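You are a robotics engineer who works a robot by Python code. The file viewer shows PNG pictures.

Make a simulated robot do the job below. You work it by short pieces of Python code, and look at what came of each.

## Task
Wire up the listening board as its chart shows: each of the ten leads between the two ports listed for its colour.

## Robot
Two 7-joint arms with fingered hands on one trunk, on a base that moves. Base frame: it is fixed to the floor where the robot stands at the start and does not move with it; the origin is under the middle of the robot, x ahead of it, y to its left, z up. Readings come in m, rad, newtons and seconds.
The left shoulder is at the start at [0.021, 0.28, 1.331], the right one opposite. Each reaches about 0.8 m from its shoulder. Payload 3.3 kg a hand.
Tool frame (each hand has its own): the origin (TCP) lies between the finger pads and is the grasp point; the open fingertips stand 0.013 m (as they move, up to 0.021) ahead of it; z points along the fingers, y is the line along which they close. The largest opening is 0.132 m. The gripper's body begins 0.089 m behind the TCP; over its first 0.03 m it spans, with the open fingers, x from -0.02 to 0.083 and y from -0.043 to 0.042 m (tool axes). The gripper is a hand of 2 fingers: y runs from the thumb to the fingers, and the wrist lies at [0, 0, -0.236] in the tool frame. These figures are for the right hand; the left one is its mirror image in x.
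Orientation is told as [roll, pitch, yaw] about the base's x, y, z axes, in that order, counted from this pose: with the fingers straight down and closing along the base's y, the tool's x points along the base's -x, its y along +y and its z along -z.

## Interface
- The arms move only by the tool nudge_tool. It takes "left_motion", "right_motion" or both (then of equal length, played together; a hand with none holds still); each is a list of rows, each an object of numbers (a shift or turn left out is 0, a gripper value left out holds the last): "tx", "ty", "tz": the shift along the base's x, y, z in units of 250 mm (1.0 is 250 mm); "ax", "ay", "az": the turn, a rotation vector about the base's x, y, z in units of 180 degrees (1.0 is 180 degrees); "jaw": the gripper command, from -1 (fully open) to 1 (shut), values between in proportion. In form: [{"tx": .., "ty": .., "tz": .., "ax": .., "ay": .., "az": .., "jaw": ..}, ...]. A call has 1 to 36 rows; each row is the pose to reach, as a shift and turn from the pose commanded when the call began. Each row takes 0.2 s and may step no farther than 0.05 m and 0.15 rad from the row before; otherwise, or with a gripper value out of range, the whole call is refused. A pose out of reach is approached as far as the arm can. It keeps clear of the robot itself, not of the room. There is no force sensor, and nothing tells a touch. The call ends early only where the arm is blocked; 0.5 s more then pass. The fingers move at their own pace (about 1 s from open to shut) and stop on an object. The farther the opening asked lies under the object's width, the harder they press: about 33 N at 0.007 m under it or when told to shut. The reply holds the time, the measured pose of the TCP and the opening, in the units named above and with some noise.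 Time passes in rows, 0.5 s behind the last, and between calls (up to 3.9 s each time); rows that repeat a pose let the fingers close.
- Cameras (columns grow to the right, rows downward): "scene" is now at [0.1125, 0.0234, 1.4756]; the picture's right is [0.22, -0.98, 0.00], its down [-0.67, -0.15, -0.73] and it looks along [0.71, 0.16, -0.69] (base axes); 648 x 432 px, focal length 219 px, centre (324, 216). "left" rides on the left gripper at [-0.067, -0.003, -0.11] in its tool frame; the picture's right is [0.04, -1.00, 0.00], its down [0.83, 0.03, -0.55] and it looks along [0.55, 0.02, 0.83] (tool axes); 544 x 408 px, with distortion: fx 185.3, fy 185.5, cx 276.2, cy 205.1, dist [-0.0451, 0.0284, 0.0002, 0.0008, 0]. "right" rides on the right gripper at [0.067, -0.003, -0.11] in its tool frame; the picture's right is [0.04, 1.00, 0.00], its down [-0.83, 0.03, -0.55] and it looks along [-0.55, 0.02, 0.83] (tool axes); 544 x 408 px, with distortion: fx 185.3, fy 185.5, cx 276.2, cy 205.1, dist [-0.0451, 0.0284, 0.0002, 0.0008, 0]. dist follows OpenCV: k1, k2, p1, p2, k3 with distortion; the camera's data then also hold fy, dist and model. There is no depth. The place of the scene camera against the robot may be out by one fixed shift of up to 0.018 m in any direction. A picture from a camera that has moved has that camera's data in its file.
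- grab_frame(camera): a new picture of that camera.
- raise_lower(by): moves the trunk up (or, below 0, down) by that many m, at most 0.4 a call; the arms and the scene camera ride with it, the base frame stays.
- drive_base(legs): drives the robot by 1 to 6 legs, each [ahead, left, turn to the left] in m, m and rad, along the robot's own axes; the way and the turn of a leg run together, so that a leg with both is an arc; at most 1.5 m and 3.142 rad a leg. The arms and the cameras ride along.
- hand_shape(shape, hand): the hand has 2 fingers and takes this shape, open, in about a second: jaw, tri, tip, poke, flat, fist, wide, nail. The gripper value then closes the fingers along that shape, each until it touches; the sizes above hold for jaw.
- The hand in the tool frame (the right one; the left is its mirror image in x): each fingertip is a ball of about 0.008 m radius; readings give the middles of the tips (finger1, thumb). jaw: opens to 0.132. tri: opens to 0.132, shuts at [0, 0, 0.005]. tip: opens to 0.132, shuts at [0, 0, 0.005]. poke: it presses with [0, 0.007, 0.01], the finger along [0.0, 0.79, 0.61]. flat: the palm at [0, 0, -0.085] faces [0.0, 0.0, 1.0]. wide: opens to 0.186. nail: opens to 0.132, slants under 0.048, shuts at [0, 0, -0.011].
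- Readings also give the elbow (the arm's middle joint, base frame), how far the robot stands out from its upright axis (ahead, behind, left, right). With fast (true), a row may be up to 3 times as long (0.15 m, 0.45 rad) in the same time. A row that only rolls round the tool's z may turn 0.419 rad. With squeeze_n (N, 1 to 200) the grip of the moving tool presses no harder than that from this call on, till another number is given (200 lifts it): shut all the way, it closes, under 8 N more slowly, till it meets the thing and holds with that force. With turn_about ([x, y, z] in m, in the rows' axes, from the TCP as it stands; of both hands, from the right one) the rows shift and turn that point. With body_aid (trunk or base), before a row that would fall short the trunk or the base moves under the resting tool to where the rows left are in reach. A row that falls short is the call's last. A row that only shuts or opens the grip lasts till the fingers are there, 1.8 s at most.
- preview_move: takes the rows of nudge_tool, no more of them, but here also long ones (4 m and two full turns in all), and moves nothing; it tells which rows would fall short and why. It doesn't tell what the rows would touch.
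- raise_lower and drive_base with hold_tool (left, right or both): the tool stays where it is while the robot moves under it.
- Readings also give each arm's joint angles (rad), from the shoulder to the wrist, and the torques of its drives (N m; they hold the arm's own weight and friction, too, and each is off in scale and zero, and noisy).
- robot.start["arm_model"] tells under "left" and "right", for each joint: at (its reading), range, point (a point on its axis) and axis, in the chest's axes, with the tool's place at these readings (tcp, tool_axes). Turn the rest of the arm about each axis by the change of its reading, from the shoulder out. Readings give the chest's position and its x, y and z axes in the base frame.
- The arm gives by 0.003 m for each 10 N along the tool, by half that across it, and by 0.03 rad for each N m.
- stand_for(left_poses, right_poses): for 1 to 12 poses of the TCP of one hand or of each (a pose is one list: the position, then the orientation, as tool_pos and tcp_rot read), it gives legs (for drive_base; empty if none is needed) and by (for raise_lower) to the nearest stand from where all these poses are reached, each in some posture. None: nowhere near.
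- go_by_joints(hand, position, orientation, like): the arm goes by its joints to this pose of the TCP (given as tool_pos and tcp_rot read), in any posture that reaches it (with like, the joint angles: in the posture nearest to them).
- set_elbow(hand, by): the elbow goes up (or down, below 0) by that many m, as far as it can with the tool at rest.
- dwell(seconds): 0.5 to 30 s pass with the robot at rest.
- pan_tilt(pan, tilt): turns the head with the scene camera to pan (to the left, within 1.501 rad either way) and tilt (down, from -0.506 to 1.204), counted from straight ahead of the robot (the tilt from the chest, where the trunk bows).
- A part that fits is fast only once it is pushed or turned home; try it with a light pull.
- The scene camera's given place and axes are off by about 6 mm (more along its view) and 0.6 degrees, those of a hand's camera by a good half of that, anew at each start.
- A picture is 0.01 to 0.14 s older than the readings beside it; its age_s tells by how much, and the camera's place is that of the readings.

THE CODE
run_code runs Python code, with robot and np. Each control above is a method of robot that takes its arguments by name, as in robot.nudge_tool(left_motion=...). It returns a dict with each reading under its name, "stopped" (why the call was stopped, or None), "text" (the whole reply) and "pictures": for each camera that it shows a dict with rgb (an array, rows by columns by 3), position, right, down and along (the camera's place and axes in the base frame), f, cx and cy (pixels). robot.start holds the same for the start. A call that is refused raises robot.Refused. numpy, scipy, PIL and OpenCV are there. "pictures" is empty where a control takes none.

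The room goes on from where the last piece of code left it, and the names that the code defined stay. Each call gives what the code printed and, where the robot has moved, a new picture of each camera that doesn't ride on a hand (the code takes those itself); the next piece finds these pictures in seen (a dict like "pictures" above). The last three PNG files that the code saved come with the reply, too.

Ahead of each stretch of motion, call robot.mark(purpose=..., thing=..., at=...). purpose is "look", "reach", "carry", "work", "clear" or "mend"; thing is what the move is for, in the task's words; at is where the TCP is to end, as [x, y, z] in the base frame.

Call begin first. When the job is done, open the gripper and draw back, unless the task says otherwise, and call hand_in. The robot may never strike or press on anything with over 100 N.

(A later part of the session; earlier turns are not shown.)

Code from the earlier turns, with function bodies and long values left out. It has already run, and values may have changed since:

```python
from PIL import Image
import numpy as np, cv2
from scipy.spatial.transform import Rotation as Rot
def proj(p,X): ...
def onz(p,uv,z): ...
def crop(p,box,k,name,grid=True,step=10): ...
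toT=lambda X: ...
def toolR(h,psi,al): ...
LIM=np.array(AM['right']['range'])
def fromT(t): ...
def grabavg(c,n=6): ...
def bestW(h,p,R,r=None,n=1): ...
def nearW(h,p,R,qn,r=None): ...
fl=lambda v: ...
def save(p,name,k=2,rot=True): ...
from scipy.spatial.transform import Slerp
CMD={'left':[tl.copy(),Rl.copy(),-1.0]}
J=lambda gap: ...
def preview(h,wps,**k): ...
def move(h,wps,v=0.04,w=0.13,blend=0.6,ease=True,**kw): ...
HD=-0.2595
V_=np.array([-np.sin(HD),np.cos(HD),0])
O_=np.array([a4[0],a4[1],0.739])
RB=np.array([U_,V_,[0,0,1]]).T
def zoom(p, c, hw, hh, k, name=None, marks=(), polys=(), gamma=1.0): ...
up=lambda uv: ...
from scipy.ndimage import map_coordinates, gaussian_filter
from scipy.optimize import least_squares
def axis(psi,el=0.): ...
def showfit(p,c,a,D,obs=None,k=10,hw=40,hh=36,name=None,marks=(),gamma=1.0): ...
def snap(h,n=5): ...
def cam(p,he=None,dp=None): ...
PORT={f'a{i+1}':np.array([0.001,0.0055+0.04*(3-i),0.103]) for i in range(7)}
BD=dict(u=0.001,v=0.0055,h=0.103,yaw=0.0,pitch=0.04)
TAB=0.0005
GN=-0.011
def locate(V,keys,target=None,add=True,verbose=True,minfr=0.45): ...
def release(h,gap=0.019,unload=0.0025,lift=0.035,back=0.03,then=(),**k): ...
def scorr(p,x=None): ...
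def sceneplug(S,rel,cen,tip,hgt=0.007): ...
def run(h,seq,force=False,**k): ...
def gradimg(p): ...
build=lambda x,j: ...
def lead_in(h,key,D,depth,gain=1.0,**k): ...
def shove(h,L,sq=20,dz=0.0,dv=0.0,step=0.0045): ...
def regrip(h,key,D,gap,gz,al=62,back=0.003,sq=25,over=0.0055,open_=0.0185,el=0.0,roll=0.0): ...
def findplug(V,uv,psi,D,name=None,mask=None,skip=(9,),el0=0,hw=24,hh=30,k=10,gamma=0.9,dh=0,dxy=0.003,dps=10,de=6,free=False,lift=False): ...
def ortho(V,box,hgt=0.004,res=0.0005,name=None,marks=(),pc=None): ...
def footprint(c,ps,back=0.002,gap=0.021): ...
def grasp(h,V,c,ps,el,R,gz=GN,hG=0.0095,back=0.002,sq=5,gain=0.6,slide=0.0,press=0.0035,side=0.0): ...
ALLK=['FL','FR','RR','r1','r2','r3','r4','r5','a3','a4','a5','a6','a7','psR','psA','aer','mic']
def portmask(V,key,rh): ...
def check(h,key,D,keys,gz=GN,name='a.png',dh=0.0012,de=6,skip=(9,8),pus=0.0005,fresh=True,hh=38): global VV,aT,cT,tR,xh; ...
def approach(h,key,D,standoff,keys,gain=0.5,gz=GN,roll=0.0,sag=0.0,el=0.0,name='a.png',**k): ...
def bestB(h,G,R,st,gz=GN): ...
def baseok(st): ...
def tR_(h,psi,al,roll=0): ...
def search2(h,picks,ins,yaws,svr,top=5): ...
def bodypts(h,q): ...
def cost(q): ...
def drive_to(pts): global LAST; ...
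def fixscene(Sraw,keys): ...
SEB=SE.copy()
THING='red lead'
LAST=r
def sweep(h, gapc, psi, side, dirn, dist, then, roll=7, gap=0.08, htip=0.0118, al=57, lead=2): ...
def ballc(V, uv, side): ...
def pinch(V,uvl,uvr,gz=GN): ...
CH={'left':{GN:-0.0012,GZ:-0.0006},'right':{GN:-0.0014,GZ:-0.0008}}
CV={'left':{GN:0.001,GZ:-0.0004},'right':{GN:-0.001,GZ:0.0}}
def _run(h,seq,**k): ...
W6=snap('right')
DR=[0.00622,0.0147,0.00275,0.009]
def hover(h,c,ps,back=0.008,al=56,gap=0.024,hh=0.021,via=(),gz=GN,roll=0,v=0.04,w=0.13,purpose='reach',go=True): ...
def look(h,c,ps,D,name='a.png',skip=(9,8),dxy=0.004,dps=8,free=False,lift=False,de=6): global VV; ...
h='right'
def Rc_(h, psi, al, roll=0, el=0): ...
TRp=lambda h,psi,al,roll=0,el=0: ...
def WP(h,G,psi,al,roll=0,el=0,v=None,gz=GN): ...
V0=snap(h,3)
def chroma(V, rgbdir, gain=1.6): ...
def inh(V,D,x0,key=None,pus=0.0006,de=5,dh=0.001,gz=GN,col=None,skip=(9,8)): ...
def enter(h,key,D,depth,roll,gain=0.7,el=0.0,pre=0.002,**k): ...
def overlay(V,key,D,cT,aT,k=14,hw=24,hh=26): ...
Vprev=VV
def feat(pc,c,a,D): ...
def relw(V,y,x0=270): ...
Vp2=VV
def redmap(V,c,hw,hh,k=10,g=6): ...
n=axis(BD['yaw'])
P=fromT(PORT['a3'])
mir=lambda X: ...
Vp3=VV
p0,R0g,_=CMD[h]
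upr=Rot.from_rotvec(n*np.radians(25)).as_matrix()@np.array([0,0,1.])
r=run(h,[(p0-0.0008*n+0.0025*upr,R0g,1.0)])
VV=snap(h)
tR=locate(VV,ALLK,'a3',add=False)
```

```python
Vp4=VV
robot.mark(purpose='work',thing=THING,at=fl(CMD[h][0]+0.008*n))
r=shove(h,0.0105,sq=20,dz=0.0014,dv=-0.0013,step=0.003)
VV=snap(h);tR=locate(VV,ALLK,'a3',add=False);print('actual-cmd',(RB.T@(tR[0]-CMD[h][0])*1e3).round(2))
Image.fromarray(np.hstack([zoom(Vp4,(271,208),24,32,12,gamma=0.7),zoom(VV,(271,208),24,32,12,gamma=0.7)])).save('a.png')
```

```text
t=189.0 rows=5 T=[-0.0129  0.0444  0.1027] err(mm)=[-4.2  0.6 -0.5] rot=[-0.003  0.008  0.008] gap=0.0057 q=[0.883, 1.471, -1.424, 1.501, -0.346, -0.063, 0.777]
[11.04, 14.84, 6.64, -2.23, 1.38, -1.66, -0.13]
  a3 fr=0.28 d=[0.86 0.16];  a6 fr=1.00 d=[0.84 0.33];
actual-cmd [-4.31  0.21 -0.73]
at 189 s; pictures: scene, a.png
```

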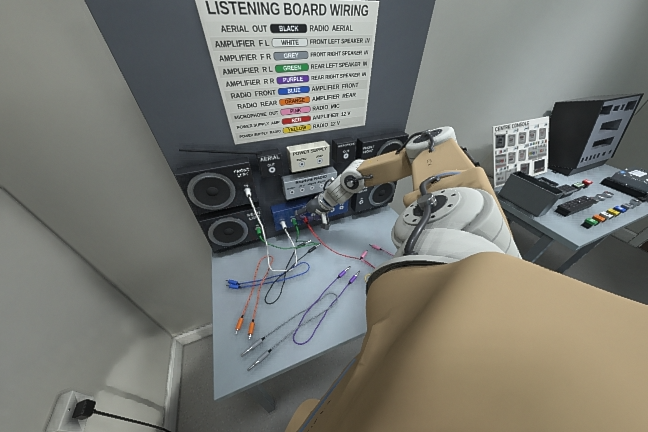

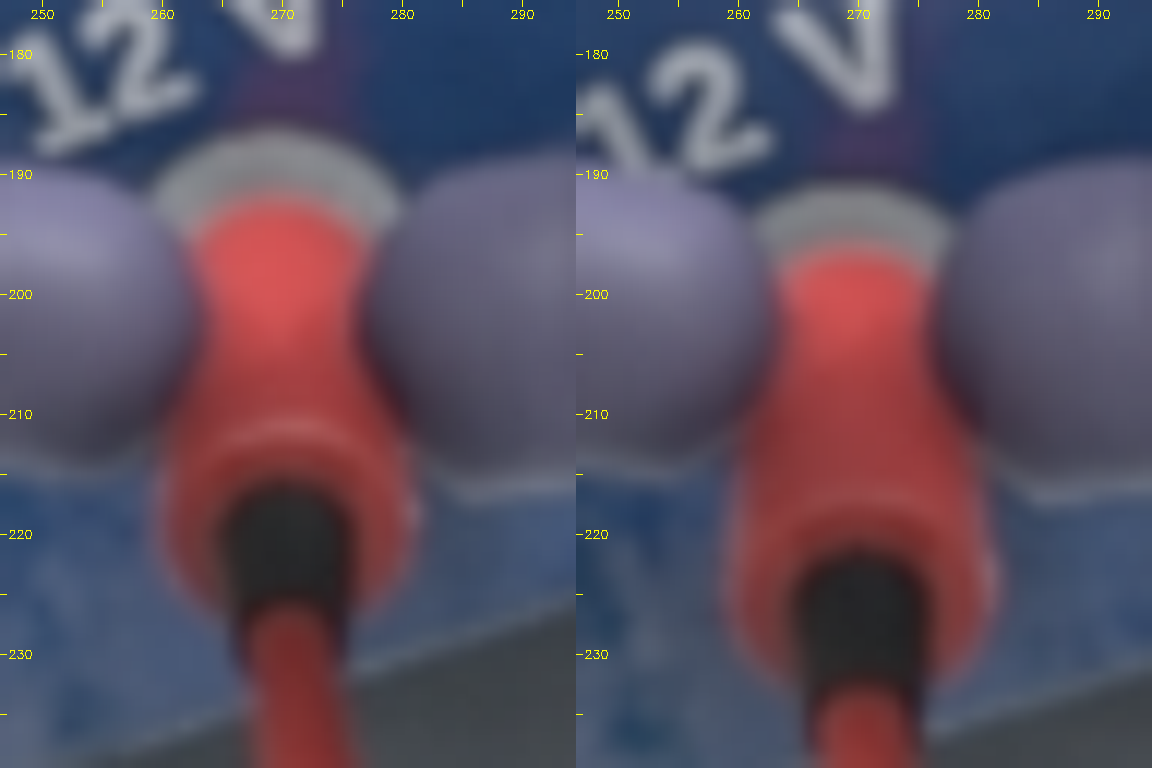

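```python
def colprof(V,x0,y0,y1,w=1.5):
    I=V['rgb'][::-1,::-1].astype(float);ys=np.arange(y0,y1,0.1)
    return ys,np.stack([np.mean([map_coordinates(I[...,c],[ys,ys*0+x0+dx],order=3) for dx in np.linspace(-w,w,5)],0) for c in range(3)],1)
import PIL.ImageDraw as ID
for V_i,xc in((Vprev,271.5),(Vp2,270),(Vp3,269.8),(Vp4,269.5),(VV,269.7)):
    ys,Pf=colprof(V_i,xc,172,228);Y=Pf@[0.299,0.587,0.114];g=np.gradient(Pf[:,1],0.1);gy=np.gradient(Y,0.1)
    yr=up(proj(cam(V_i),fromT(PORT['a3'])+0.009*upr))[1]
    m=abs(ys-yr)<2.5;y1=ys[m][np.argmax(gy[m])];m=(ys>y1+2.5)&(ys<y1+9);y2=ys[m][np.argmin(g[m])];y2b=ys[m][np.argmin(gy[m])]
    m=(ys>y2+16)&(ys<y2+26.5);i=np.where(m)[0];y3=[ys[k] for k in i if gy[k]<gy[k-1] and gy[k]<=gy[k+1] and gy[k]<-4]
    pc=cam(V_i);f_=feat(pc,fromT(PORT['a3'])-DR[1]*n,n,DR)
    print('ring top pred',round(yr,2),'seen',round(y1,2),'plug top',round(y2,2),round(y2b,2),'rear',np.round(y3,1),'| home pred',f_.round(2))
```

```text
ring top pred 178.64 seen 178.6 plug top 185.5 181.2 rear [205.1 208.4] | home pred [272.49 182.52 271.34 198.43  18.97]
ring top pred 182.94 seen 183.0 plug top 190.4 186.0 rear [214.4] | home pred [270.9  187.   269.27 204.91  20.12]
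ring top pred 184.24 seen 184.4 plug top 191.1 191.3 rear [213.6 216.6] | home pred [270.91 188.25 269.33 206.12  19.89]
ring top pred 186.42 seen 186.5 plug top 192.6 189.2 rear [212.1 215.4] | home pred [270.19 190.37 268.49 208.48  19.6 ]
ring top pred 190.79 seen 191.2 plug top 196.9 197.1 rear [217.7 221. ] | home pred [270.44 194.81 268.64 214.78  20.25]
at 189 s; pictures: none, as the robot has not moved
```

```python
Vp5=VV;p0,R0g,_=CMD[h]
def regrip2(h,key,D,gap,gz=GN,al=56,back=0.004,sq=28,over=0.008,open_=0.0185,roll=0.0,unload=0.004,dh=0.0,comp=(0.0,0.0015),el=0.0):
    n=axis(BD['yaw']);Rr=Rot.from_rotvec(n*np.radians(roll)).as_matrix();R=Rr@toolR(h,HD+BD['yaw'],np.radians(al))
    err=VV['dp'][:3].copy();err=0.7*(err-(err@n)*n)
    cW=fromT(PORT[key])-(D[1]+gap)*axis(BD['yaw'],el)
    pg=cW-back*n-Rr@(np.array([0,0,CH[h][gz]-dh])+CV[h][gz]*V_)-R[:,2]*gz-err
    p0,R0g,_=CMD[h];p0=p0-unload*n;jo=J(open_)
    m=max(3,int(np.ceil(np.linalg.norm(Rot.from_matrix(R@R0g.T).as_rotvec())/0.09)))
    sl=Slerp([0,1],Rot.from_matrix([R0g,R]))
    seq=[(p0,R0g,CMD[h][2]),(p0,R0g,jo)]+[(p0*(1-s)+pg*s,sl(s).as_matrix(),jo) for s in np.linspace(0,1,m+1)[1:]]+[(pg,R,jo),(pg,R,1.0),(pg,R,1.0)]
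    L=gap+over;k=max(int(np.ceil(L/0.0035)),2)
    seq+=[(pg+d*n+d/L*(comp[0]*V_+np.array([0,0,comp[1]]))+np.array([0,0,(D[1]+gap)*np.sin(el)*min(1,d/0.005)]),R,1.0) for d in np.linspace(0,L,k+1)[1:]]
    r=run(h,seq,squeeze_n=sq);print(r[h+'_joint torques']);return r
def edgechk(V,key,D,roll,name='a.png',ch=1):
    n=axis(BD['yaw']);upr=Rot.from_rotvec(n*np.radians(roll)).as_matrix()@np.array([0,0,1.]);pc=cam(V);P=fromT(PORT[key])
    f0=feat(pc,P-D[1]*n,n,D);f1=feat(pc,P-(D[1]+0.001)*n,n,D);print('home pred',f0.round(2),'per mm',(f1-f0).round(2),'ring top',up(proj(pc,P+0.009*upr)).round(2))
    im=showfit(pc,P-D[1]*n,n,D,k=12,hw=22,hh=28,gamma=0.7);c=up(proj(pc,P-D[1]*n+0.008*n))
    im=np.hstack([im,zoom(V,c,22,28,12,gamma=0.7)])
    if name:Image.fromarray(im).save(name)
    return im
r=regrip2(h,'a3',DR,0.002,roll=25,al=55,comp=(-0.002,0.001),over=0.008)
VV=snap(h);tR=locate(VV,ALLK,'a3',add=False);print('actual-cmd',(RB.T@(tR[0]-CMD[h][0])*1e3).round(2))
_=edgechk(VV,'a3',DR,25)
```

```text
t=195.3 rows=11 T=[-0.0091  0.0496  0.0953] err(mm)=[-4.1  3.  -2.2] rot=[0.003 0.009 0.007] gap=0.0076 q=[0.826, 1.459, -1.449, 1.545, -0.208, -0.175, 0.794]
[12.76, 17.54, 8.0, -2.03, 2.31, -1.91, -0.07]
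  a3 fr=0.40 d=[ 1.29 -0.06];  a4 fr=0.50 d=[1.55 0.08];  a6 fr=1.00 d=[1.86 0.08];
actual-cmd [-4.44  1.13 -2.61]
home pred [270.46 186.42 269.35 201.56  21.59] per mm [-0.03  0.42 -0.05  0.67  0.19] ring top [270.26 182.09]
at 195 s; pictures: scene, a.png
```

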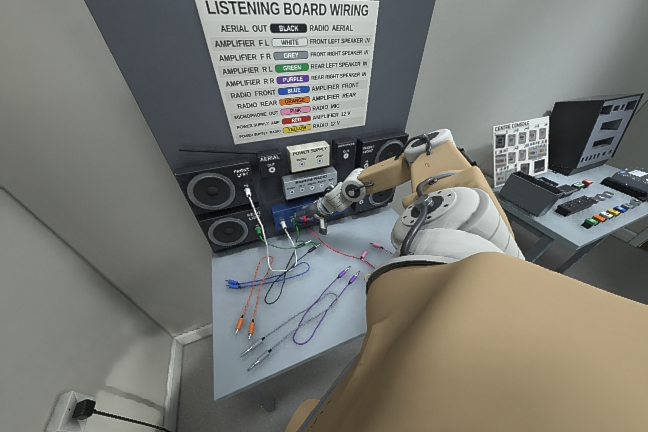

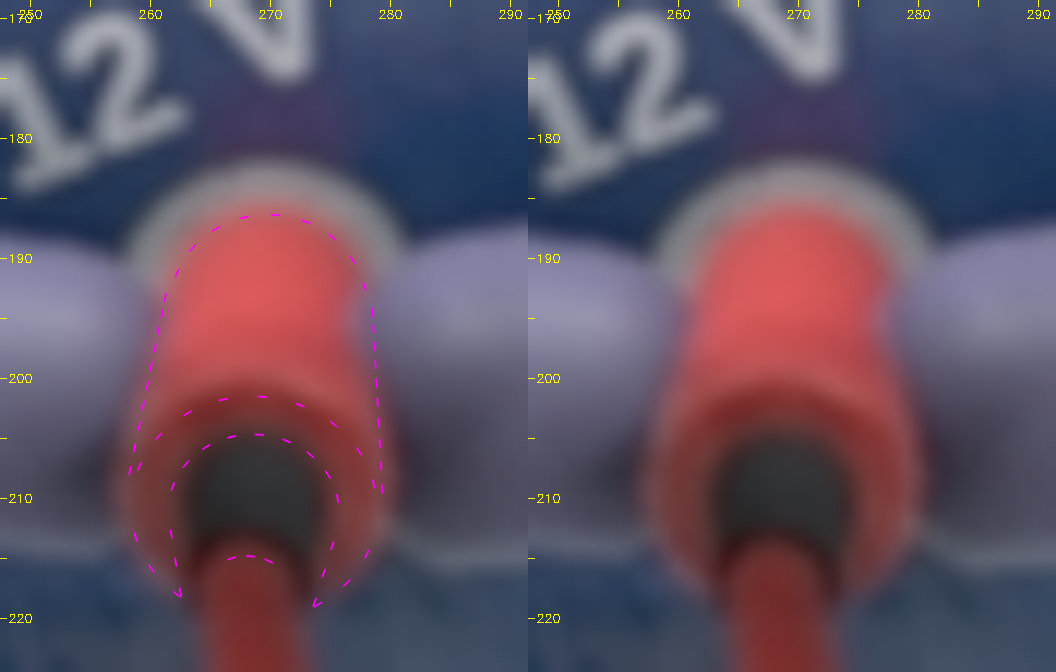

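```python
print(LIM.T)
for k in('W1','W2','W3'):
    t,R=globals()[k]['tool'];print(k,toT(t).round(3),np.degrees([np.arctan2(*(RB.T@R[:,2])[[1,0]]),np.arcsin(-R[2,2])]).round(0))
q=np.array(LAST['right_joint angles'])
for G,psi,al in [((-0.3,-0.12,0.13),30,80),((-0.28,-0.15,0.13),60,80),((-0.28,-0.18,0.12),90,80),((-0.25,-0.18,0.15),70,75),((-0.3,-0.2,0.12),90,70),((-0.33,-0.15,0.01),110,57),((-0.3,-0.2,0.01),110,57)]:
    p,R,_=WP(h,G,psi,al);o=nearW(h,p,R,q);print(G,psi,al,None if o is None else (o[0].round(2),round(o[1],2),o[2].round(2)))
crop(seen['scene'],(330,220,410,300),10,'s.png',step=5);
```

```text
[[-1.1519 -0.4014 -2.5656  0.0349 -1.4661 -2.0071 -3.002 ]
 [ 2.9671  2.5656  2.5656  2.5133  1.4661  2.0071  3.002 ]]
W1 [-0.324 -0.061  0.084] [116.  57.]
W2 [-0.326 -0.056  0.04 ] [115.  57.]
W3 [-0.324 -0.047  0.017] [110.  57.]
(-0.3, -0.12, 0.13) 30 80 (array([ 0.6 ,  2.12, -1.62,  2.29, -0.38, -0.19,  0.22]), np.float64(0.22), array([-0.41, -0.23,  0.59]))
(-0.28, -0.15, 0.13) 60 80 (array([ 0.51,  2.12, -1.59,  2.08, -0.31,  0.09, -0.36]), np.float64(0.44), array([-0.4 , -0.22,  0.6 ]))
(-0.28, -0.18, 0.12) 90 80 (array([ 0.34,  2.06, -1.57,  1.9 , -0.22,  0.3 , -0.89]), np.float64(0.5), array([-0.38, -0.21,  0.59]))
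(-0.25, -0.18, 0.15) 70 75 (array([ 0.4 ,  2.13, -1.59,  1.86, -0.15,  0.39, -0.55]), np.float64(0.44), array([-0.39, -0.21,  0.61]))
(-0.3, -0.2, 0.12) 90 70 (array([ 0.29,  2.02, -1.82,  1.74,  0.17,  0.55, -0.9 ]), np.float64(0.54), array([-0.38, -0.21,  0.58]))
(-0.33, -0.15, 0.01) 110 57 (array([ 0.24,  1.56, -1.9 ,  1.35,  0.39,  0.73, -1.06]), np.float64(0.66), array([-0.34, -0.2 ,  0.45]))
(-0.3, -0.2, 0.01) 110 57 (array([-0.09,  1.38, -1.75,  0.84,  0.84,  0.95, -0.66]), np.float64(0.63), array([-0.36, -0.2 ,  0.4 ]))
at 195 s; pictures: s.png
```

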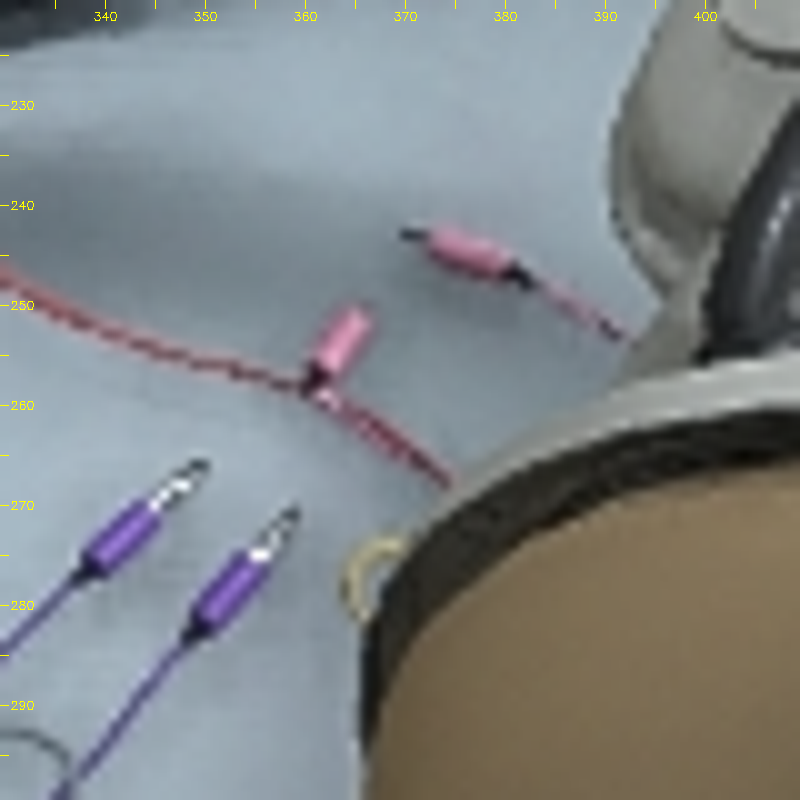

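```python
w1=WP(h,(-0.28,-0.17,0.13),80,78)
robot.mark(purpose='clear',thing=THING,at=fl(w1[0]))
r=release(h,gap=0.02,unload=0.0045,then=[WP(h,(-0.16,-0.05,0.16),30,66,8),(w1[0],w1[1],J(0.024))])
VV=snap(h);save(VV,'b.png',2);ortho(VV,(-0.46,-0.08,-0.32,0.06),res=0.0005,name='a.png');
```

```text
t=200.3 rows=20 T=[-0.2801 -0.1667  0.1209] err(mm)=[-0.4  1.1  1.7] rot=[0.002 0.003 0.001] gap=0.0237 q=[0.513, 2.11, -1.648, 1.951, -0.283, 0.278, -0.766]
at 200 s; pictures: scene, b.png, a.png
```

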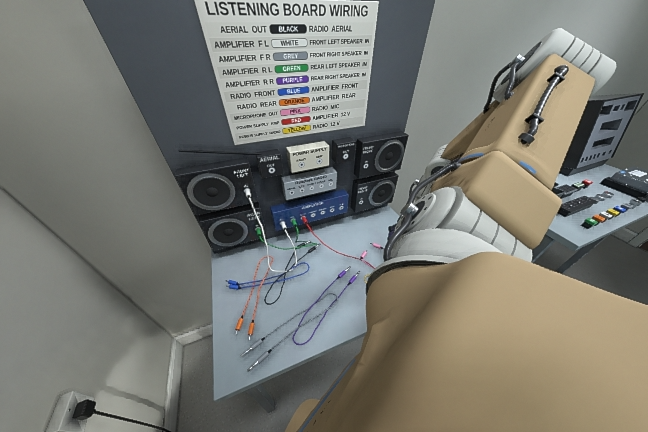

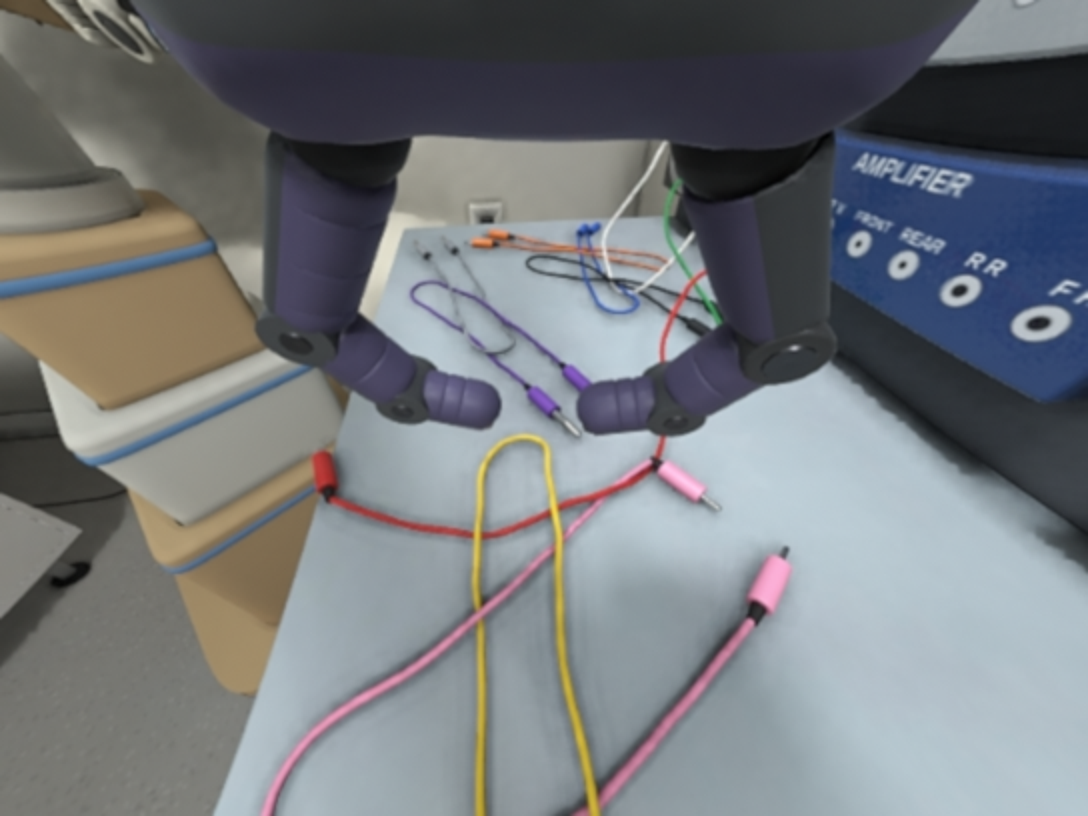

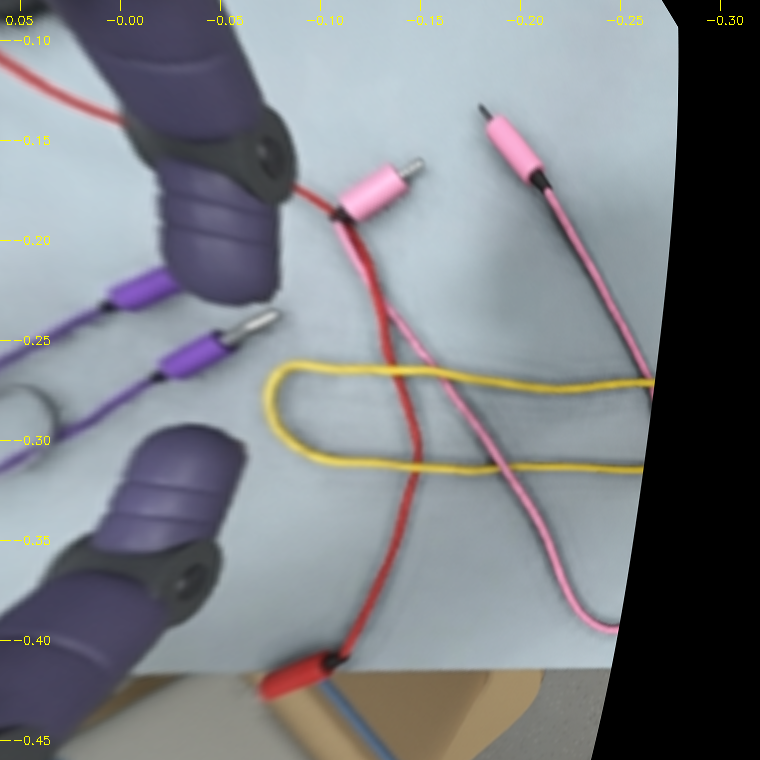

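```python
c,ps,el,im=findplug(VV,(162,237),112,DR,skip=(9,8),dxy=0.004,dps=12,de=10,name='a.png',k=14,hw=22,hh=22)
pc=cam(VV)
for uv in((175,197),(160,248),(135,325),(108,407)):print(toT(onz(pc,up(uv),O_[2]+TAB)).round(4))
q=np.array(LAST['right_joint angles'])
for G,psi,al,ro in [((-0.415,-0.095,0.007),112,56,-13),((-0.415,-0.095,0.03),112,56,-13),((-0.39,-0.04,0.05),90,56,-8),((-0.32,0.01,0.09),50,56,0),((-0.2,0.0,0.2),10,56,0),((-0.05,-0.025,0.3235),0,56,0),((-0.015,-0.025,0.3235),0,56,0),((-0.015,-0.025,0.3235),0,56,15)]:
    p,R,_=WP(h,G,psi,al,ro);o=nearW(h,p,R,q);print(G,psi,al,None if o is None else (o[0].round(2),round(o[1],2),o[2].round(2)))
    if o is not None:q=o[0]
```

```text
plug [-0.4148 -0.0921  0.0072] psi,el [111.9   1.8] [] rms 0.27 score 47.8
[-0.4184 -0.0062  0.0005]
[-0.4163 -0.1066  0.0005]
[-0.4165 -0.1941  0.0005]
[-0.4142 -0.2452  0.0005]
(-0.415, -0.095, 0.007) 112 56 (array([ 0.02,  1.49, -2.  ,  1.69,  0.79,  0.33, -1.35]), np.float64(0.56), array([-0.35, -0.21,  0.44]))
(-0.415, -0.095, 0.03) 112 56 (array([ 0.4 ,  1.57, -2.38,  1.78,  0.77,  0.34, -1.38]), np.float64(0.19), array([-0.35, -0.21,  0.46]))
(-0.39, -0.04, 0.05) 90 56 (array([ 0.28,  1.64, -2.13,  2.07,  0.72,  0.06, -1.15]), np.float64(0.43), array([-0.35, -0.21,  0.48]))
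(-0.32, 0.01, 0.09) 50 56 (array([ 0.42,  1.71, -2.01,  2.36,  0.68, -0.4 , -0.59]), np.float64(0.15), array([-0.35, -0.21,  0.5 ]))
(-0.2, 0.0, 0.2) 10 56 (array([-0.19,  2.19, -0.77,  2.51, -0.12, -0.75,  0.95]), np.float64(0.0), array([-0.33, -0.14,  0.63]))
(-0.05, -0.025, 0.3235) 0 56 (array([ 0.02,  2.22, -0.35,  1.96, -0.75, -0.07,  1.17]), np.float64(0.35), array([-0.35, -0.14,  0.65]))
(-0.015, -0.025, 0.3235) 0 56 (array([-0.1 ,  2.15, -0.21,  1.78, -0.8 , -0.03,  1.08]), np.float64(0.42), array([-0.33, -0.14,  0.64]))
(-0.015, -0.025, 0.3235) 0 56 (array([ 0.2 ,  2.05, -0.48,  1.75, -0.63,  0.09,  1.03]), np.float64(0.51), array([-0.35, -0.18,  0.61]))
at 200 s; pictures: a.png
```

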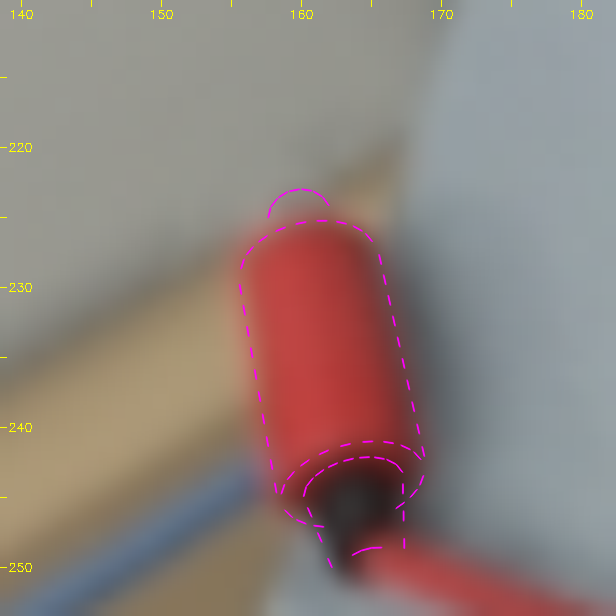

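```python
tests={'purple1':((-0.227,-0.02),-65),'purple2':((-0.258,-0.044),-65),'pink1':((-0.177,-0.126),-58),'pink2':((-0.155,-0.197),38),'black1':((-0.085,0.04),-68),'black2':((-0.045,0.065),-75),'yel1':((-0.277,-0.344),-88),'blue':((-0.125,0.335),55),'orange':((-0.273,0.322),150),'grey':((-0.345,0.288),108)}
for k,(uv,psi) in tests.items():
    for al in(56,68):
        p,R,_=WP(h,(*uv,0.009),psi,al);o=bestW(h,p,R);print(k,al,None if o is None else o[0], 'wrist',toT(p-0.2364*R[:,2]).round(2))
for k,ro in(('a4',25),('a5',25),('a6',25),('a7',25),('RR',0),('FR',0),('r3',0),('r4',25),('r5',25),('r2',-25),('r1',-25),('psR',0),('psR',-20),('aer',0),('mic',0),('psA',15)):
    for du in(-0.06,-0.018):
        p,R,_=WP(h,PORT[k]+[du,0,0],0,56,ro);o=bestW(h,p,R);print(k,ro,du,None if o is None else o[0])
```

```text
purple1 56 (np.float64(0.22), array([-0.2 ,  0.58, -0.14,  1.83,  0.  , -1.79,  0.48]), array([-0.45, -0.12,  0.24])) wrist [-0.28  0.09  0.2 ]
purple1 68 (np.float64(0.34), array([ 1.35,  1.03, -2.22,  1.8 , -1.1 , -0.5 ,  2.66]), array([-0.25, -0.06,  0.43])) wrist [-0.26  0.06  0.22]
purple2 56 (np.float64(0.23), array([-0.35,  0.6 , -0.1 ,  1.94,  0.  , -1.77,  0.53]), array([-0.47, -0.14,  0.25])) wrist [-0.31  0.07  0.2 ]
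purple2 68 (np.float64(0.32), array([ 1.21,  1.14, -2.08,  1.91, -1.15, -0.62,  2.67]), array([-0.26, -0.09,  0.42])) wrist [-0.29  0.03  0.22]
pink1 56 (np.float64(0.56), array([-0.31,  0.63,  0.37,  1.66, -0.9 , -1.45,  0.85]), array([-0.45, -0.15,  0.26])) wrist [-0.24 -0.02  0.2 ]
pink1 68 (np.float64(0.57), array([ 0.93,  1.39, -1.74,  1.63, -0.9 , -0.52,  1.95]), array([-0.3 , -0.16,  0.43])) wrist [-0.22 -0.05  0.22]
pink2 56 (np.float64(0.77), array([-0.2 ,  1.46, -1.43,  1.11,  0.7 ,  0.26,  0.24]), array([-0.35, -0.2 ,  0.43])) wrist [-0.25 -0.27  0.2 ]
pink2 68 (np.float64(0.47), array([-0.66,  0.96,  0.65,  1.08, -1.  , -0.04, -0.94]), array([-0.42, -0.22,  0.35])) wrist [-0.22 -0.25  0.22]
black1 56 (np.float64(0.5), array([ 0.59,  0.56, -0.3 ,  0.88, -0.95, -1.51,  1.18]), array([-0.31,  0.01,  0.29])) wrist [-0.13  0.16  0.2 ]
black1 68 (np.float64(0.5), array([ 0.49,  0.33, -0.06,  0.98,  0.95, -1.51, -0.74]), array([-0.35,  0.05,  0.25])) wrist [-0.12  0.12  0.22]
black2 56 (np.float64(0.39), array([ 0.82,  0.38, -0.4 ,  0.42,  0.  , -1.4 ,  0.4 ]), array([-0.3 ,  0.08,  0.31])) wrist [-0.08  0.19  0.2 ]
black2 68 (np.float64(0.58), array([ 0.72,  0.47, -0.11,  0.63, -0.35, -1.43,  0.54]), array([-0.3 ,  0.04,  0.3 ])) wrist [-0.07  0.15  0.22]
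yel1 56 (np.float64(0.71), array([-0.44,  1.53, -0.82,  1.46, -0.65, -0.4 ,  2.25]), array([-0.34, -0.2 ,  0.45])) wrist [-0.28 -0.22  0.2 ]
yel1 68 (np.float64(0.8), array([ 0.21,  1.62, -1.64,  1.42, -0.35, -0.11,  2.2 ]), array([-0.34, -0.2 ,  0.47])) wrist [-0.28 -0.26  0.22]
blue 56 (np.float64(1.02), array([ 0.98,  0.68, -1.52,  1.22, -0.45, -0.36, -0.02]), array([-0.27,  0.03,  0.35])) wrist [-0.2   0.23  0.2 ]
blue 68 (np.float64(0.77), array([ 1.19,  0.52, -1.74,  1.  , -0.7 , -0.17,  0.17]), array([-0.26,  0.08,  0.38])) wrist [-0.17  0.27  0.22]
orange 56 (np.float64(0.6), array([ 1.22,  0.38, -1.97,  0.76, -0.85,  0.71, -1.39]), array([-0.27,  0.12,  0.38])) wrist [-0.16  0.26  0.2 ]
orange 68 (np.float64(0.58), array([ 1.3 ,  0.43, -1.98,  1.05, -0.85,  0.38, -1.21]), array([-0.26,  0.11,  0.4 ])) wrist [-0.2   0.28  0.22]
grey 56 (np.float64(0.75), array([ 0.57,  0.87, -1.16,  1.76, -0.7 , -0.28, -0.79]), array([-0.3 , -0.06,  0.32])) wrist [-0.31  0.17  0.2 ]
grey 68 (np.float64(0.72), array([ 1.08,  0.77, -1.76,  1.79, -0.7 , -0.35, -0.4 ]), array([-0.26,  0.01,  0.37])) wrist [-0.32  0.21  0.22]
a4 25 -0.06 (np.float64(0.81), array([-0.18,  1.61, -0.66,  1.7 ,  0.  , -0.2 ,  0.84]), array([-0.32, -0.19,  0.48]))
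a4 25 -0.018 (np.float64(1.01), array([-0.06,  1.46, -0.51,  1.5 , -0.25, -0.1 ,  0.7 ]), array([-0.32, -0.19,  0.44]))
a5 25 -0.06 (np.float64(0.88), array([-0.12,  1.68, -0.87,  1.64,  0.15, -0.09,  0.87]), array([-0.32, -0.19,  0.49]))
a5 25 -0.018 (np.float64(0.83), array([-0.32,  1.54, -0.41,  1.44, -0.1 ,  0.02,  0.76]), array([-0.32, -0.19,  0.46]))
a6 25 -0.06 (np.float64(0.89), array([ 0.62,  1.68, -1.6 ,  1.56,  0.15,  0.03,  0.82]), array([-0.34, -0.21,  0.49]))
a6 25 -0.018 (np.float64(0.97), array([-0.  ,  1.59, -0.89,  1.36,  0.05,  0.14,  0.83]), array([-0.32, -0.19,  0.47]))
a7 25 -0.06 (np.float64(0.88), array([ 0.36,  1.69, -1.5 ,  1.44,  0.3 ,  0.14,  0.88]), array([-0.34, -0.2 ,  0.49]))
a7 25 -0.018 (np.float64(0.97), array([ 0.28,  1.6 , -1.26,  1.24,  0.15,  0.26,  0.86]), array([-0.33, -0.19,  0.47]))
RR 0 -0.06 (np.float64(0.81), array([ 0.68,  1.75, -1.64,  1.47, -0.1 , -0.09,  0.57]), array([-0.35, -0.21,  0.5 ]))
RR 0 -0.018 (np.float64(0.92), array([ 0.55,  1.65, -1.42,  1.25, -0.2 ,  0.02,  0.54]), array([-0.33, -0.2 ,  0.48]))
FR 0 -0.06 (np.float64(0.57), array([ 2.4 ,  0.72,  1.75,  1.64,  0.9 , -0.05,  1.35]), array([-0.28, -0.05,  0.63]))
FR 0 -0.018 (np.float64(0.65), array([ 0.84,  1.92, -1.09,  1.44, -0.8 ,  0.05,  0.4 ]), array([-0.38, -0.23,  0.55]))
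r3 0 -0.06 (np.float64(0.54), array([-0.28,  1.88, -0.04,  1.98, -0.9 , -0.41,  1.15]), array([-0.31, -0.16,  0.56]))
r3 0 -0.018 (np.float64(0.63), array([-0.5 ,  1.94,  0.1 ,  1.78, -0.8 , -0.3 ,  1.07]), array([-0.29, -0.14,  0.57]))
r4 25 -0.06 (np.float64(0.66), array([ 1.72,  1.9 , -1.8 ,  1.85, -0.75, -0.12,  0.72]), array([-0.39, -0.24,  0.47]))
r4 25 -0.018 (np.float64(0.8), array([ 1.44,  1.77, -1.62,  1.66, -0.65, -0.01,  0.73]), array([-0.36, -0.22,  0.49]))
r5 25 -0.06 (np.float64(0.62), array([ 1.31,  1.94, -1.6 ,  1.8 , -0.55,  0.03,  0.72]), array([-0.4 , -0.24,  0.51]))
r5 25 -0.018 (np.float64(0.75), array([ 1.34,  1.82, -1.57,  1.59, -0.6 ,  0.09,  0.67]), array([-0.37, -0.23,  0.5 ]))
r2 -25 -0.06 (np.float64(0.18), array([ 2.01, -0.21,  2.38,  1.94,  0.1 , -0.11,  2.07]), array([-0.34,  0.23,  0.59]))
r2 -25 -0.018 (np.float64(0.25), array([ 1.95, -0.14,  2.32,  1.74,  0.15, -0.  ,  2.06]), array([-0.33,  0.22,  0.57]))
r1 -25 -0.06 (np.float64(0.12), array([ 2.02, -0.27,  2.45,  1.88,  0.05, -0.01,  2.13]), array([-0.36,  0.24,  0.59]))
r1 -25 -0.018 (np.float64(0.19), array([ 1.96, -0.19,  2.38,  1.69,  0.1 ,  0.08,  2.12]), array([-0.34,  0.23,  0.57]))
psR 0 -0.06 (np.float64(0.42), array([-0.19,  2.15,  0.05,  2.  , -1.  , -0.15,  1.33]), array([-0.32, -0.13,  0.64]))
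psR 0 -0.018 (np.float64(0.46), array([-0.35,  2.11,  0.19,  1.79, -1.  , -0.11,  1.18]), array([-0.3 , -0.12,  0.62]))
psR -20 -0.06 (np.float64(0.22), array([ 2.34, -0.18,  2.31,  2.01,  0.2 ,  0.04,  1.86]), array([-0.37,  0.19,  0.67]))
psR -20 -0.018 (np.float64(0.29), array([ 2.25, -0.11,  2.26,  1.81,  0.25,  0.12,  1.89]), array([-0.35,  0.18,  0.65]))
aer 0 -0.06 (np.float64(0.29), array([-0.62,  2.28,  0.55,  1.91, -1.15, -0.15,  1.54]), array([-0.28, -0.05,  0.63]))
aer 0 -0.018 (np.float64(0.31), array([-0.75,  2.25,  0.66,  1.68, -1.15, -0.14,  1.36]), array([-0.27, -0.05,  0.61]))
mic 0 -0.06 (np.float64(0.57), array([ 2.39,  0.38,  1.76,  1.87,  0.9 , -0.04,  1.47]), array([-0.3 ,  0.04,  0.67]))
mic 0 -0.018 (np.float64(0.61), array([2.35, 0.43, 1.83, 1.67, 0.85, 0.02, 1.6 ]), array([-0.29,  0.03,  0.66]))
psA 15 -0.06 (np.float64(0.56), array([ 0.67,  1.96, -0.69,  1.95, -0.9 , -0.04,  1.  ]), array([-0.38, -0.22,  0.57]))
psA 15 -0.018 (np.float64(0.62), array([ 0.38,  1.92, -0.46,  1.74, -0.85,  0.02,  0.94]), array([-0.35, -0.2 ,  0.58]))
at 200 s; pictures: none, as the robot has not moved
```

```python
RED2=(c.copy(),ps);Vlook=VV
zoom(W6,(110,255),110,55,6,'a.png',gamma=0.8)
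zoom(VV,(300,140),60,35,10,'b.png',gamma=0.8)
S=grabavg('scene',10);crop(S,(215,225,325,345),9,'s.png');
```

```text
at 200 s; pictures: a.png, b.png, s.png
```

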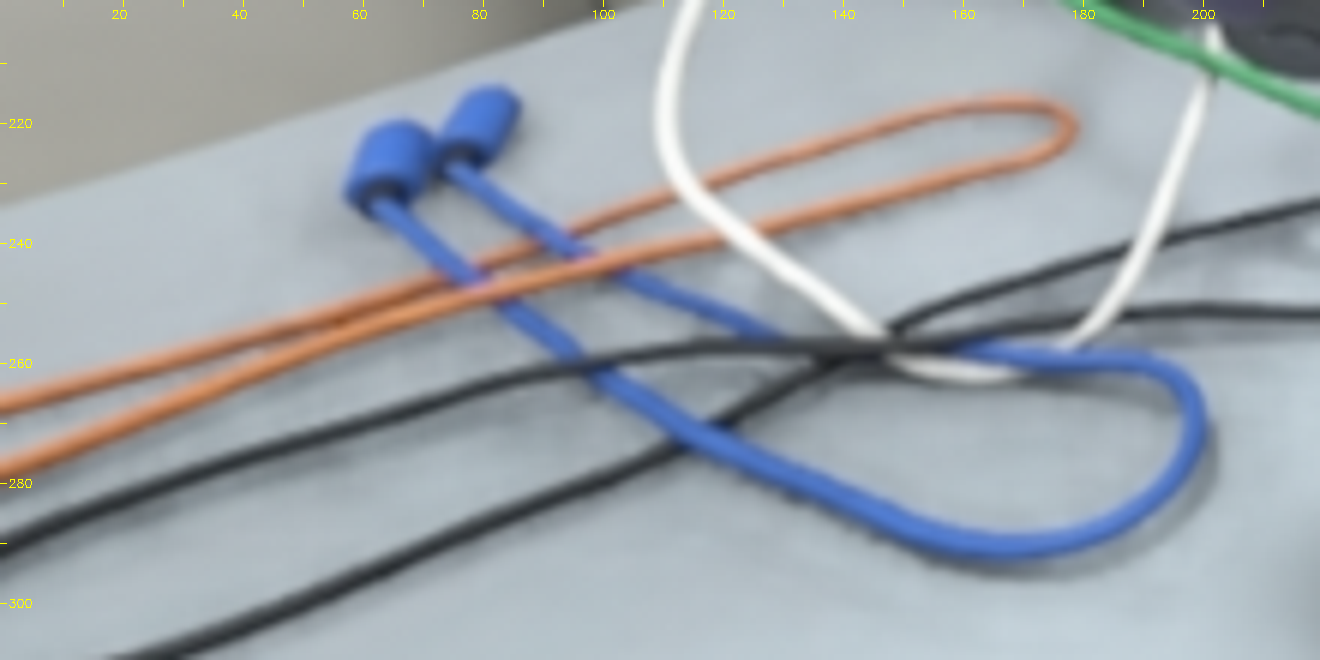

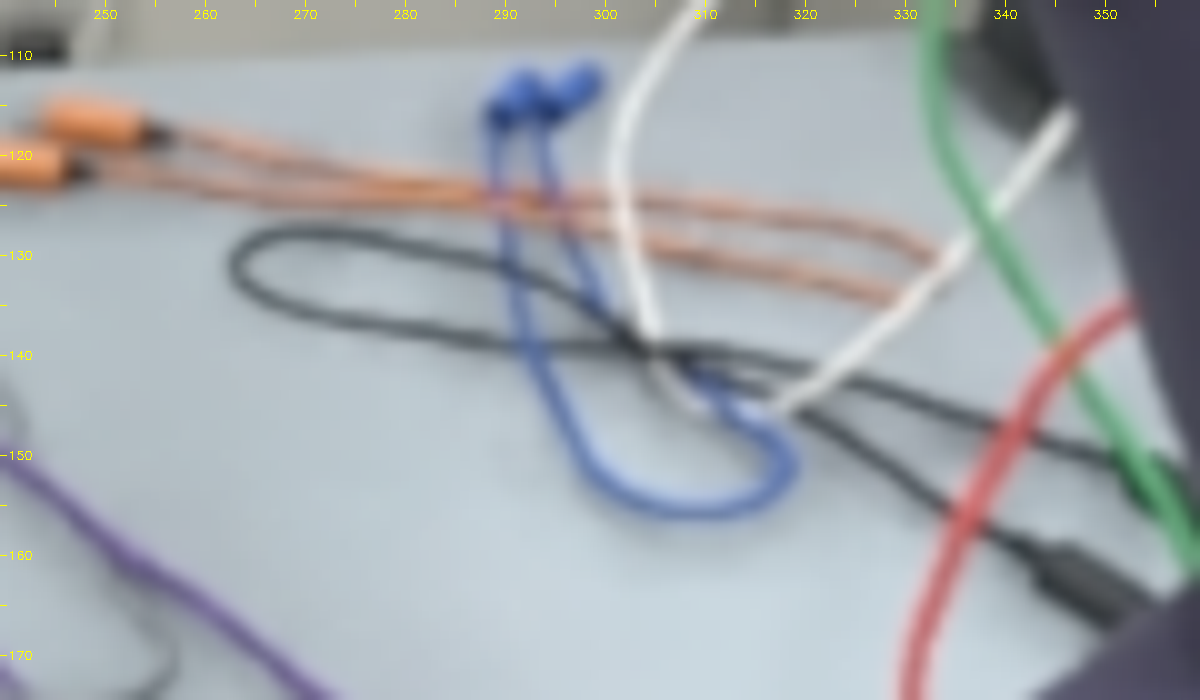

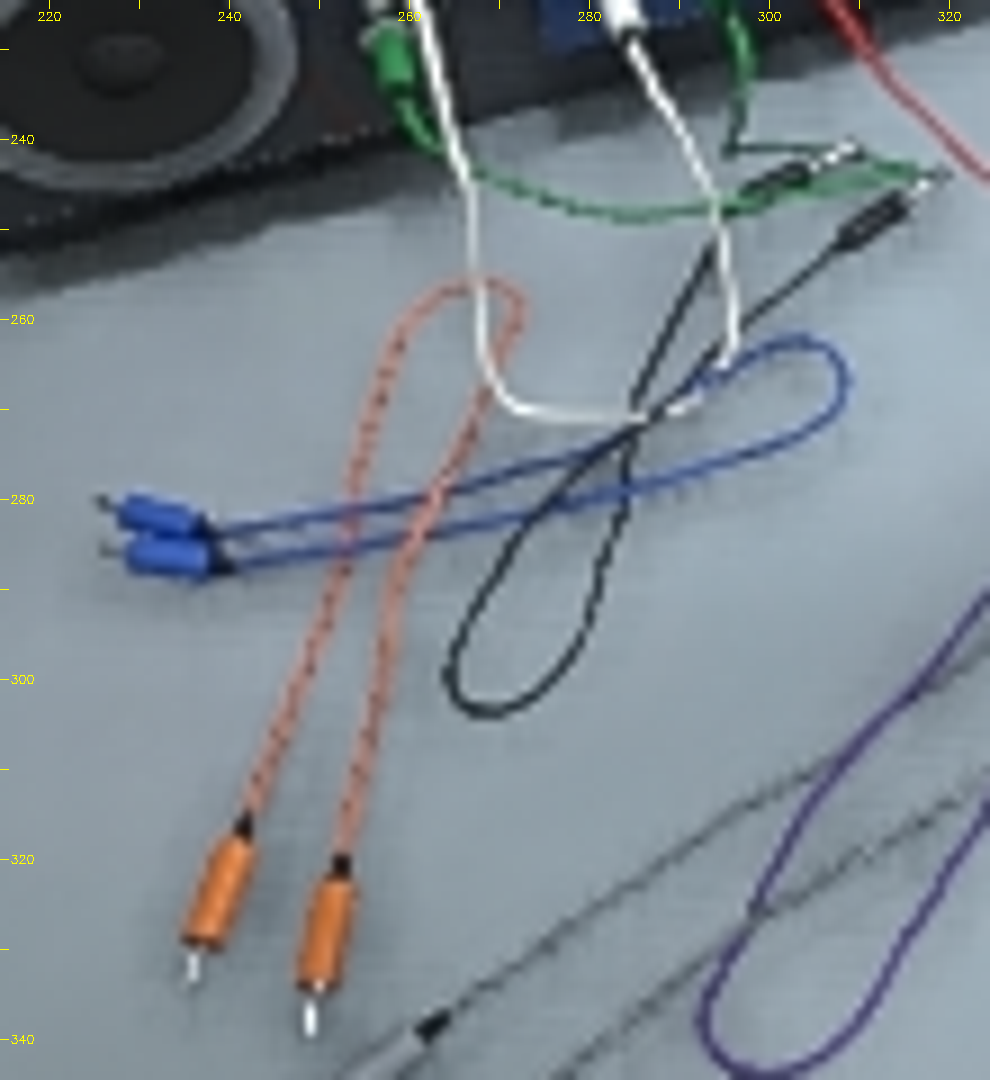

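```python
Sc=scorr(S,SEB)
b1=sceneplug(Sc,(238.5,287),(233,286),(226,285.6));b2=sceneplug(Sc,(237.5,283.3),(232.3,281.8),(225.5,280.2))
o1=sceneplug(Sc,(252.4,320.5),(250.8,327.5),(248.8,339));o2=sceneplug(Sc,(241.6,316.3),(238.7,323.5),(235.5,333))
THING='blue lead';cm=(b1[0]+b2[0])/2;psm=(b1[1]+b2[1])/2
w2=WP(h,(cm[0],cm[1],0.055),psm,57)
wps=[WP(h,(-0.24,0.02,0.13),72,68),WP(h,(-0.19,0.22,0.10),psm,60),(w2[0],w2[1],J(0.08))]
q=np.array(LAST['right_joint angles'])
for p,R,_ in wps:
    o=nearW(h,p,R,q);q=o[0];print(o[0].round(2),round(o[1],2),o[2].round(2))
print(preview(h,wps)['text'][:400])
```

```text
scene plug [-0.1385  0.3333  0.007 ] 61.9 len 0.043
scene plug [-0.1213  0.3344  0.007 ] 53.7 len 0.0454
scene plug [-0.2939  0.2958  0.007 ] 161.4 len 0.0498
scene plug [-0.2699  0.3268  0.007 ] 153.9 len 0.0466
[ 0.68  1.84 -1.33  2.18 -0.53 -0.07 -0.29] 0.34 [-0.36 -0.22  0.53]
[ 0.9   1.17 -1.28  1.97 -0.78 -0.52  0.16] 0.55 [-0.27 -0.1   0.4 ]
[ 0.98  0.76 -1.32  1.37 -0.66 -0.43 -0.06] 0.81 [-0.26  0.01  0.36]
every row is in reach
right fingertips at the last pose, as now bent (base frame): [[0.874, 0.504, 0.794], [0.902, 0.475, 0.794]]
at 200 s; pictures: scene
```

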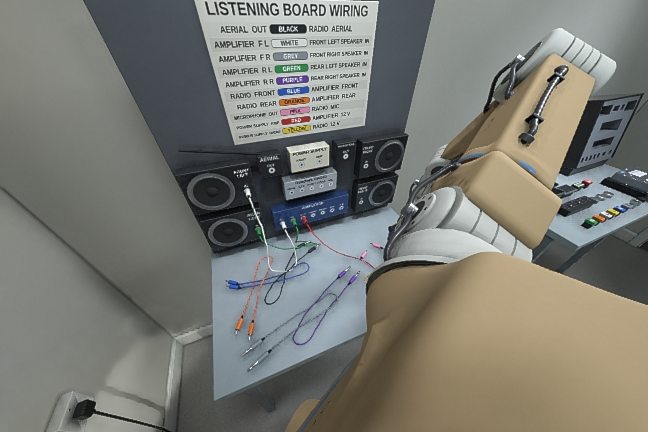

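```python
robot.mark(purpose='reach',thing=THING,at=fl(w2[0]))
r=move(h,wps)
VV=snap(h,8);save(VV,'b.png',2)
uv=up(proj(cam(VV),fromT(cm)));zoom(VV,uv,40,34,12,'a.png',gamma=0.8);
```

```text
t=204.7 rows=16 T=[-0.1273  0.3383  0.0462] err(mm)=[-0.6 -0.6  0.4] rot=[-0.002  0.001  0.001] gap=0.0804 q=[0.88, 0.756, -1.152, 1.4, -0.721, -0.485, -0.126]
at 205 s; pictures: scene, b.png, a.png
```

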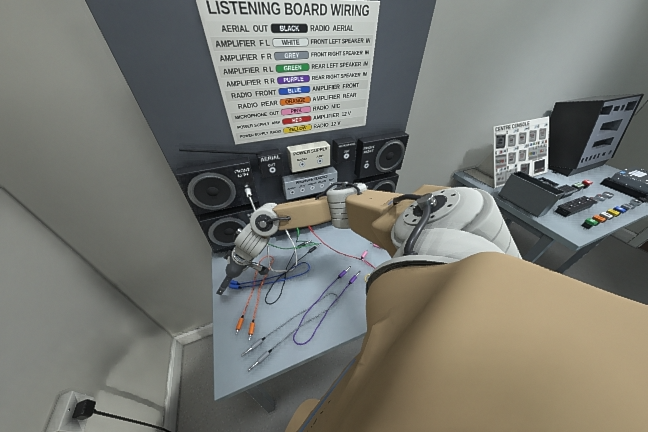

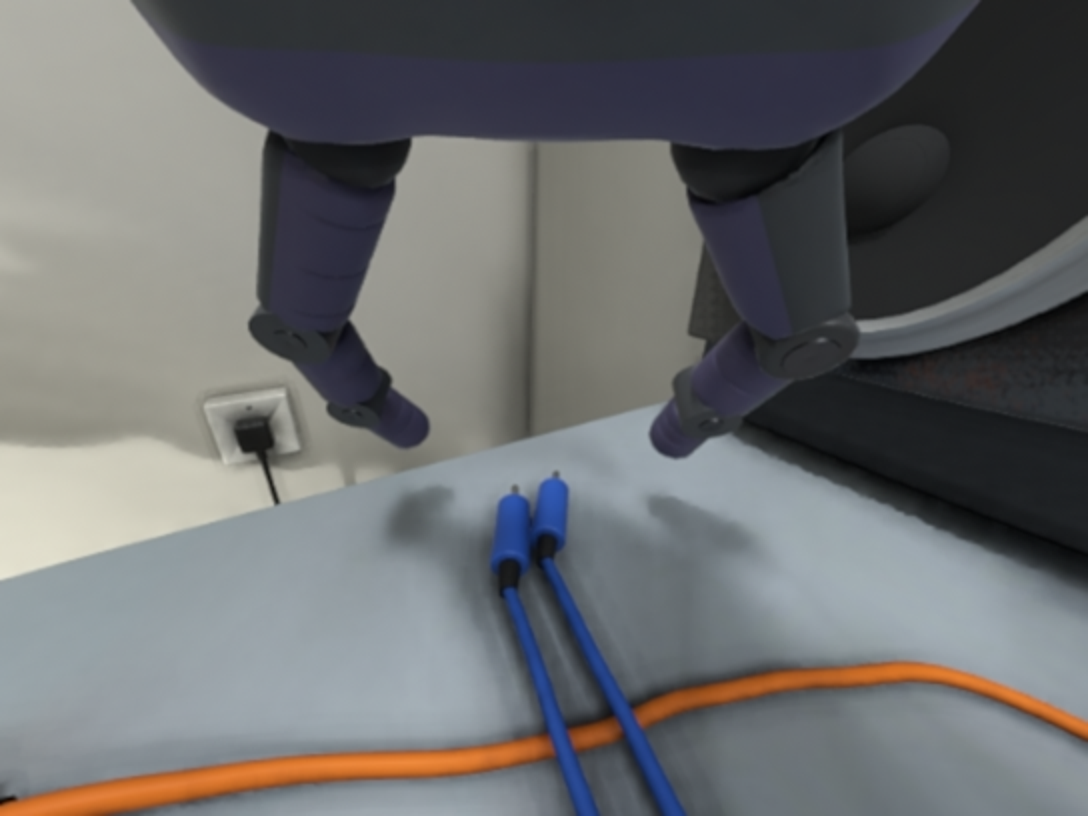

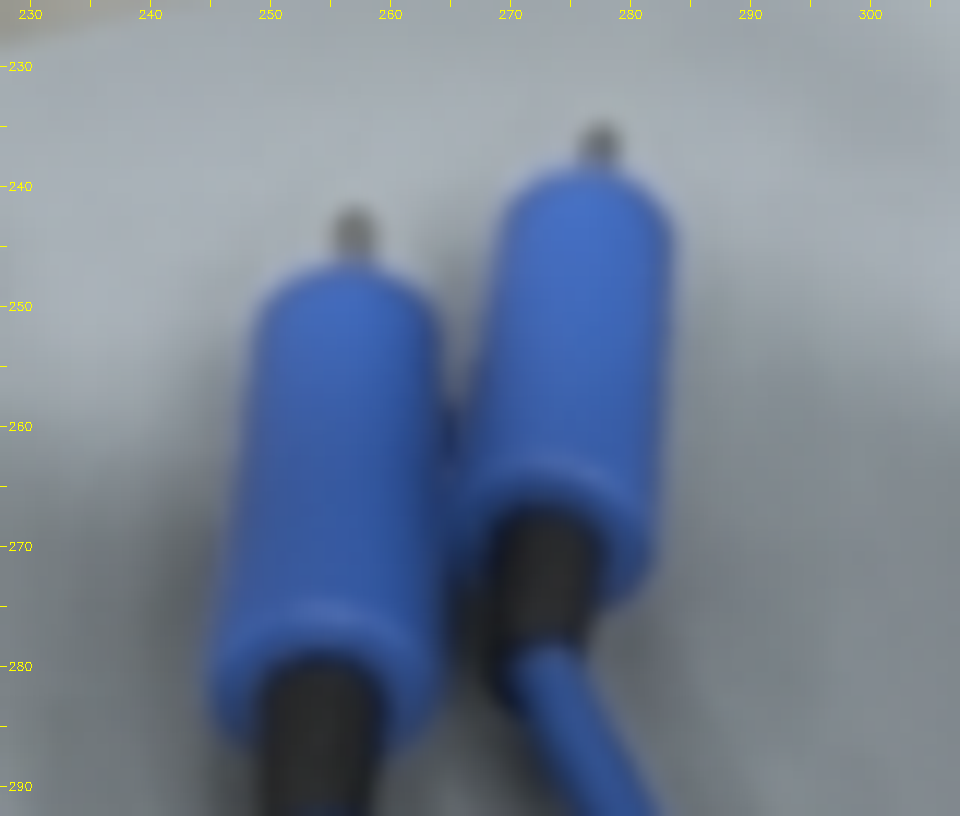

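```python
DB=[0.0062,0.0147,0.0016,0.009]
c1,p1,e1,i1=findplug(VV,(255.5,267),62,DB,skip=(9,8),dxy=0.003,free=True,k=10,de=3)
c2,p2,e2,i2=findplug(VV,(275,256),53,DB,skip=(9,8),dxy=0.003,free=True,k=10,de=3)
Image.fromarray(np.hstack([i1,i2])).save('a.png')
ortho(VV,(-0.20,-0.06,0.25,0.40),hgt=0.0067,res=0.0002,name='b.png');print(LAST['right_fingertips'])
```

```text
plug [-0.1415  0.332   0.0067] psi,el [60.3  0. ] [ 6.27 15.53  1.45 12.77] rms 0.16 score 42.8
plug [-0.1236  0.334   0.0073] psi,el [52.7  2.4] [ 6.25 14.8   1.55 11.65] rms 0.15 score 43.7
[[-0.0003, 0.0482, 0.006], [0.0006, -0.0483, 0.0042]]
at 205 s; pictures: a.png, b.png
```

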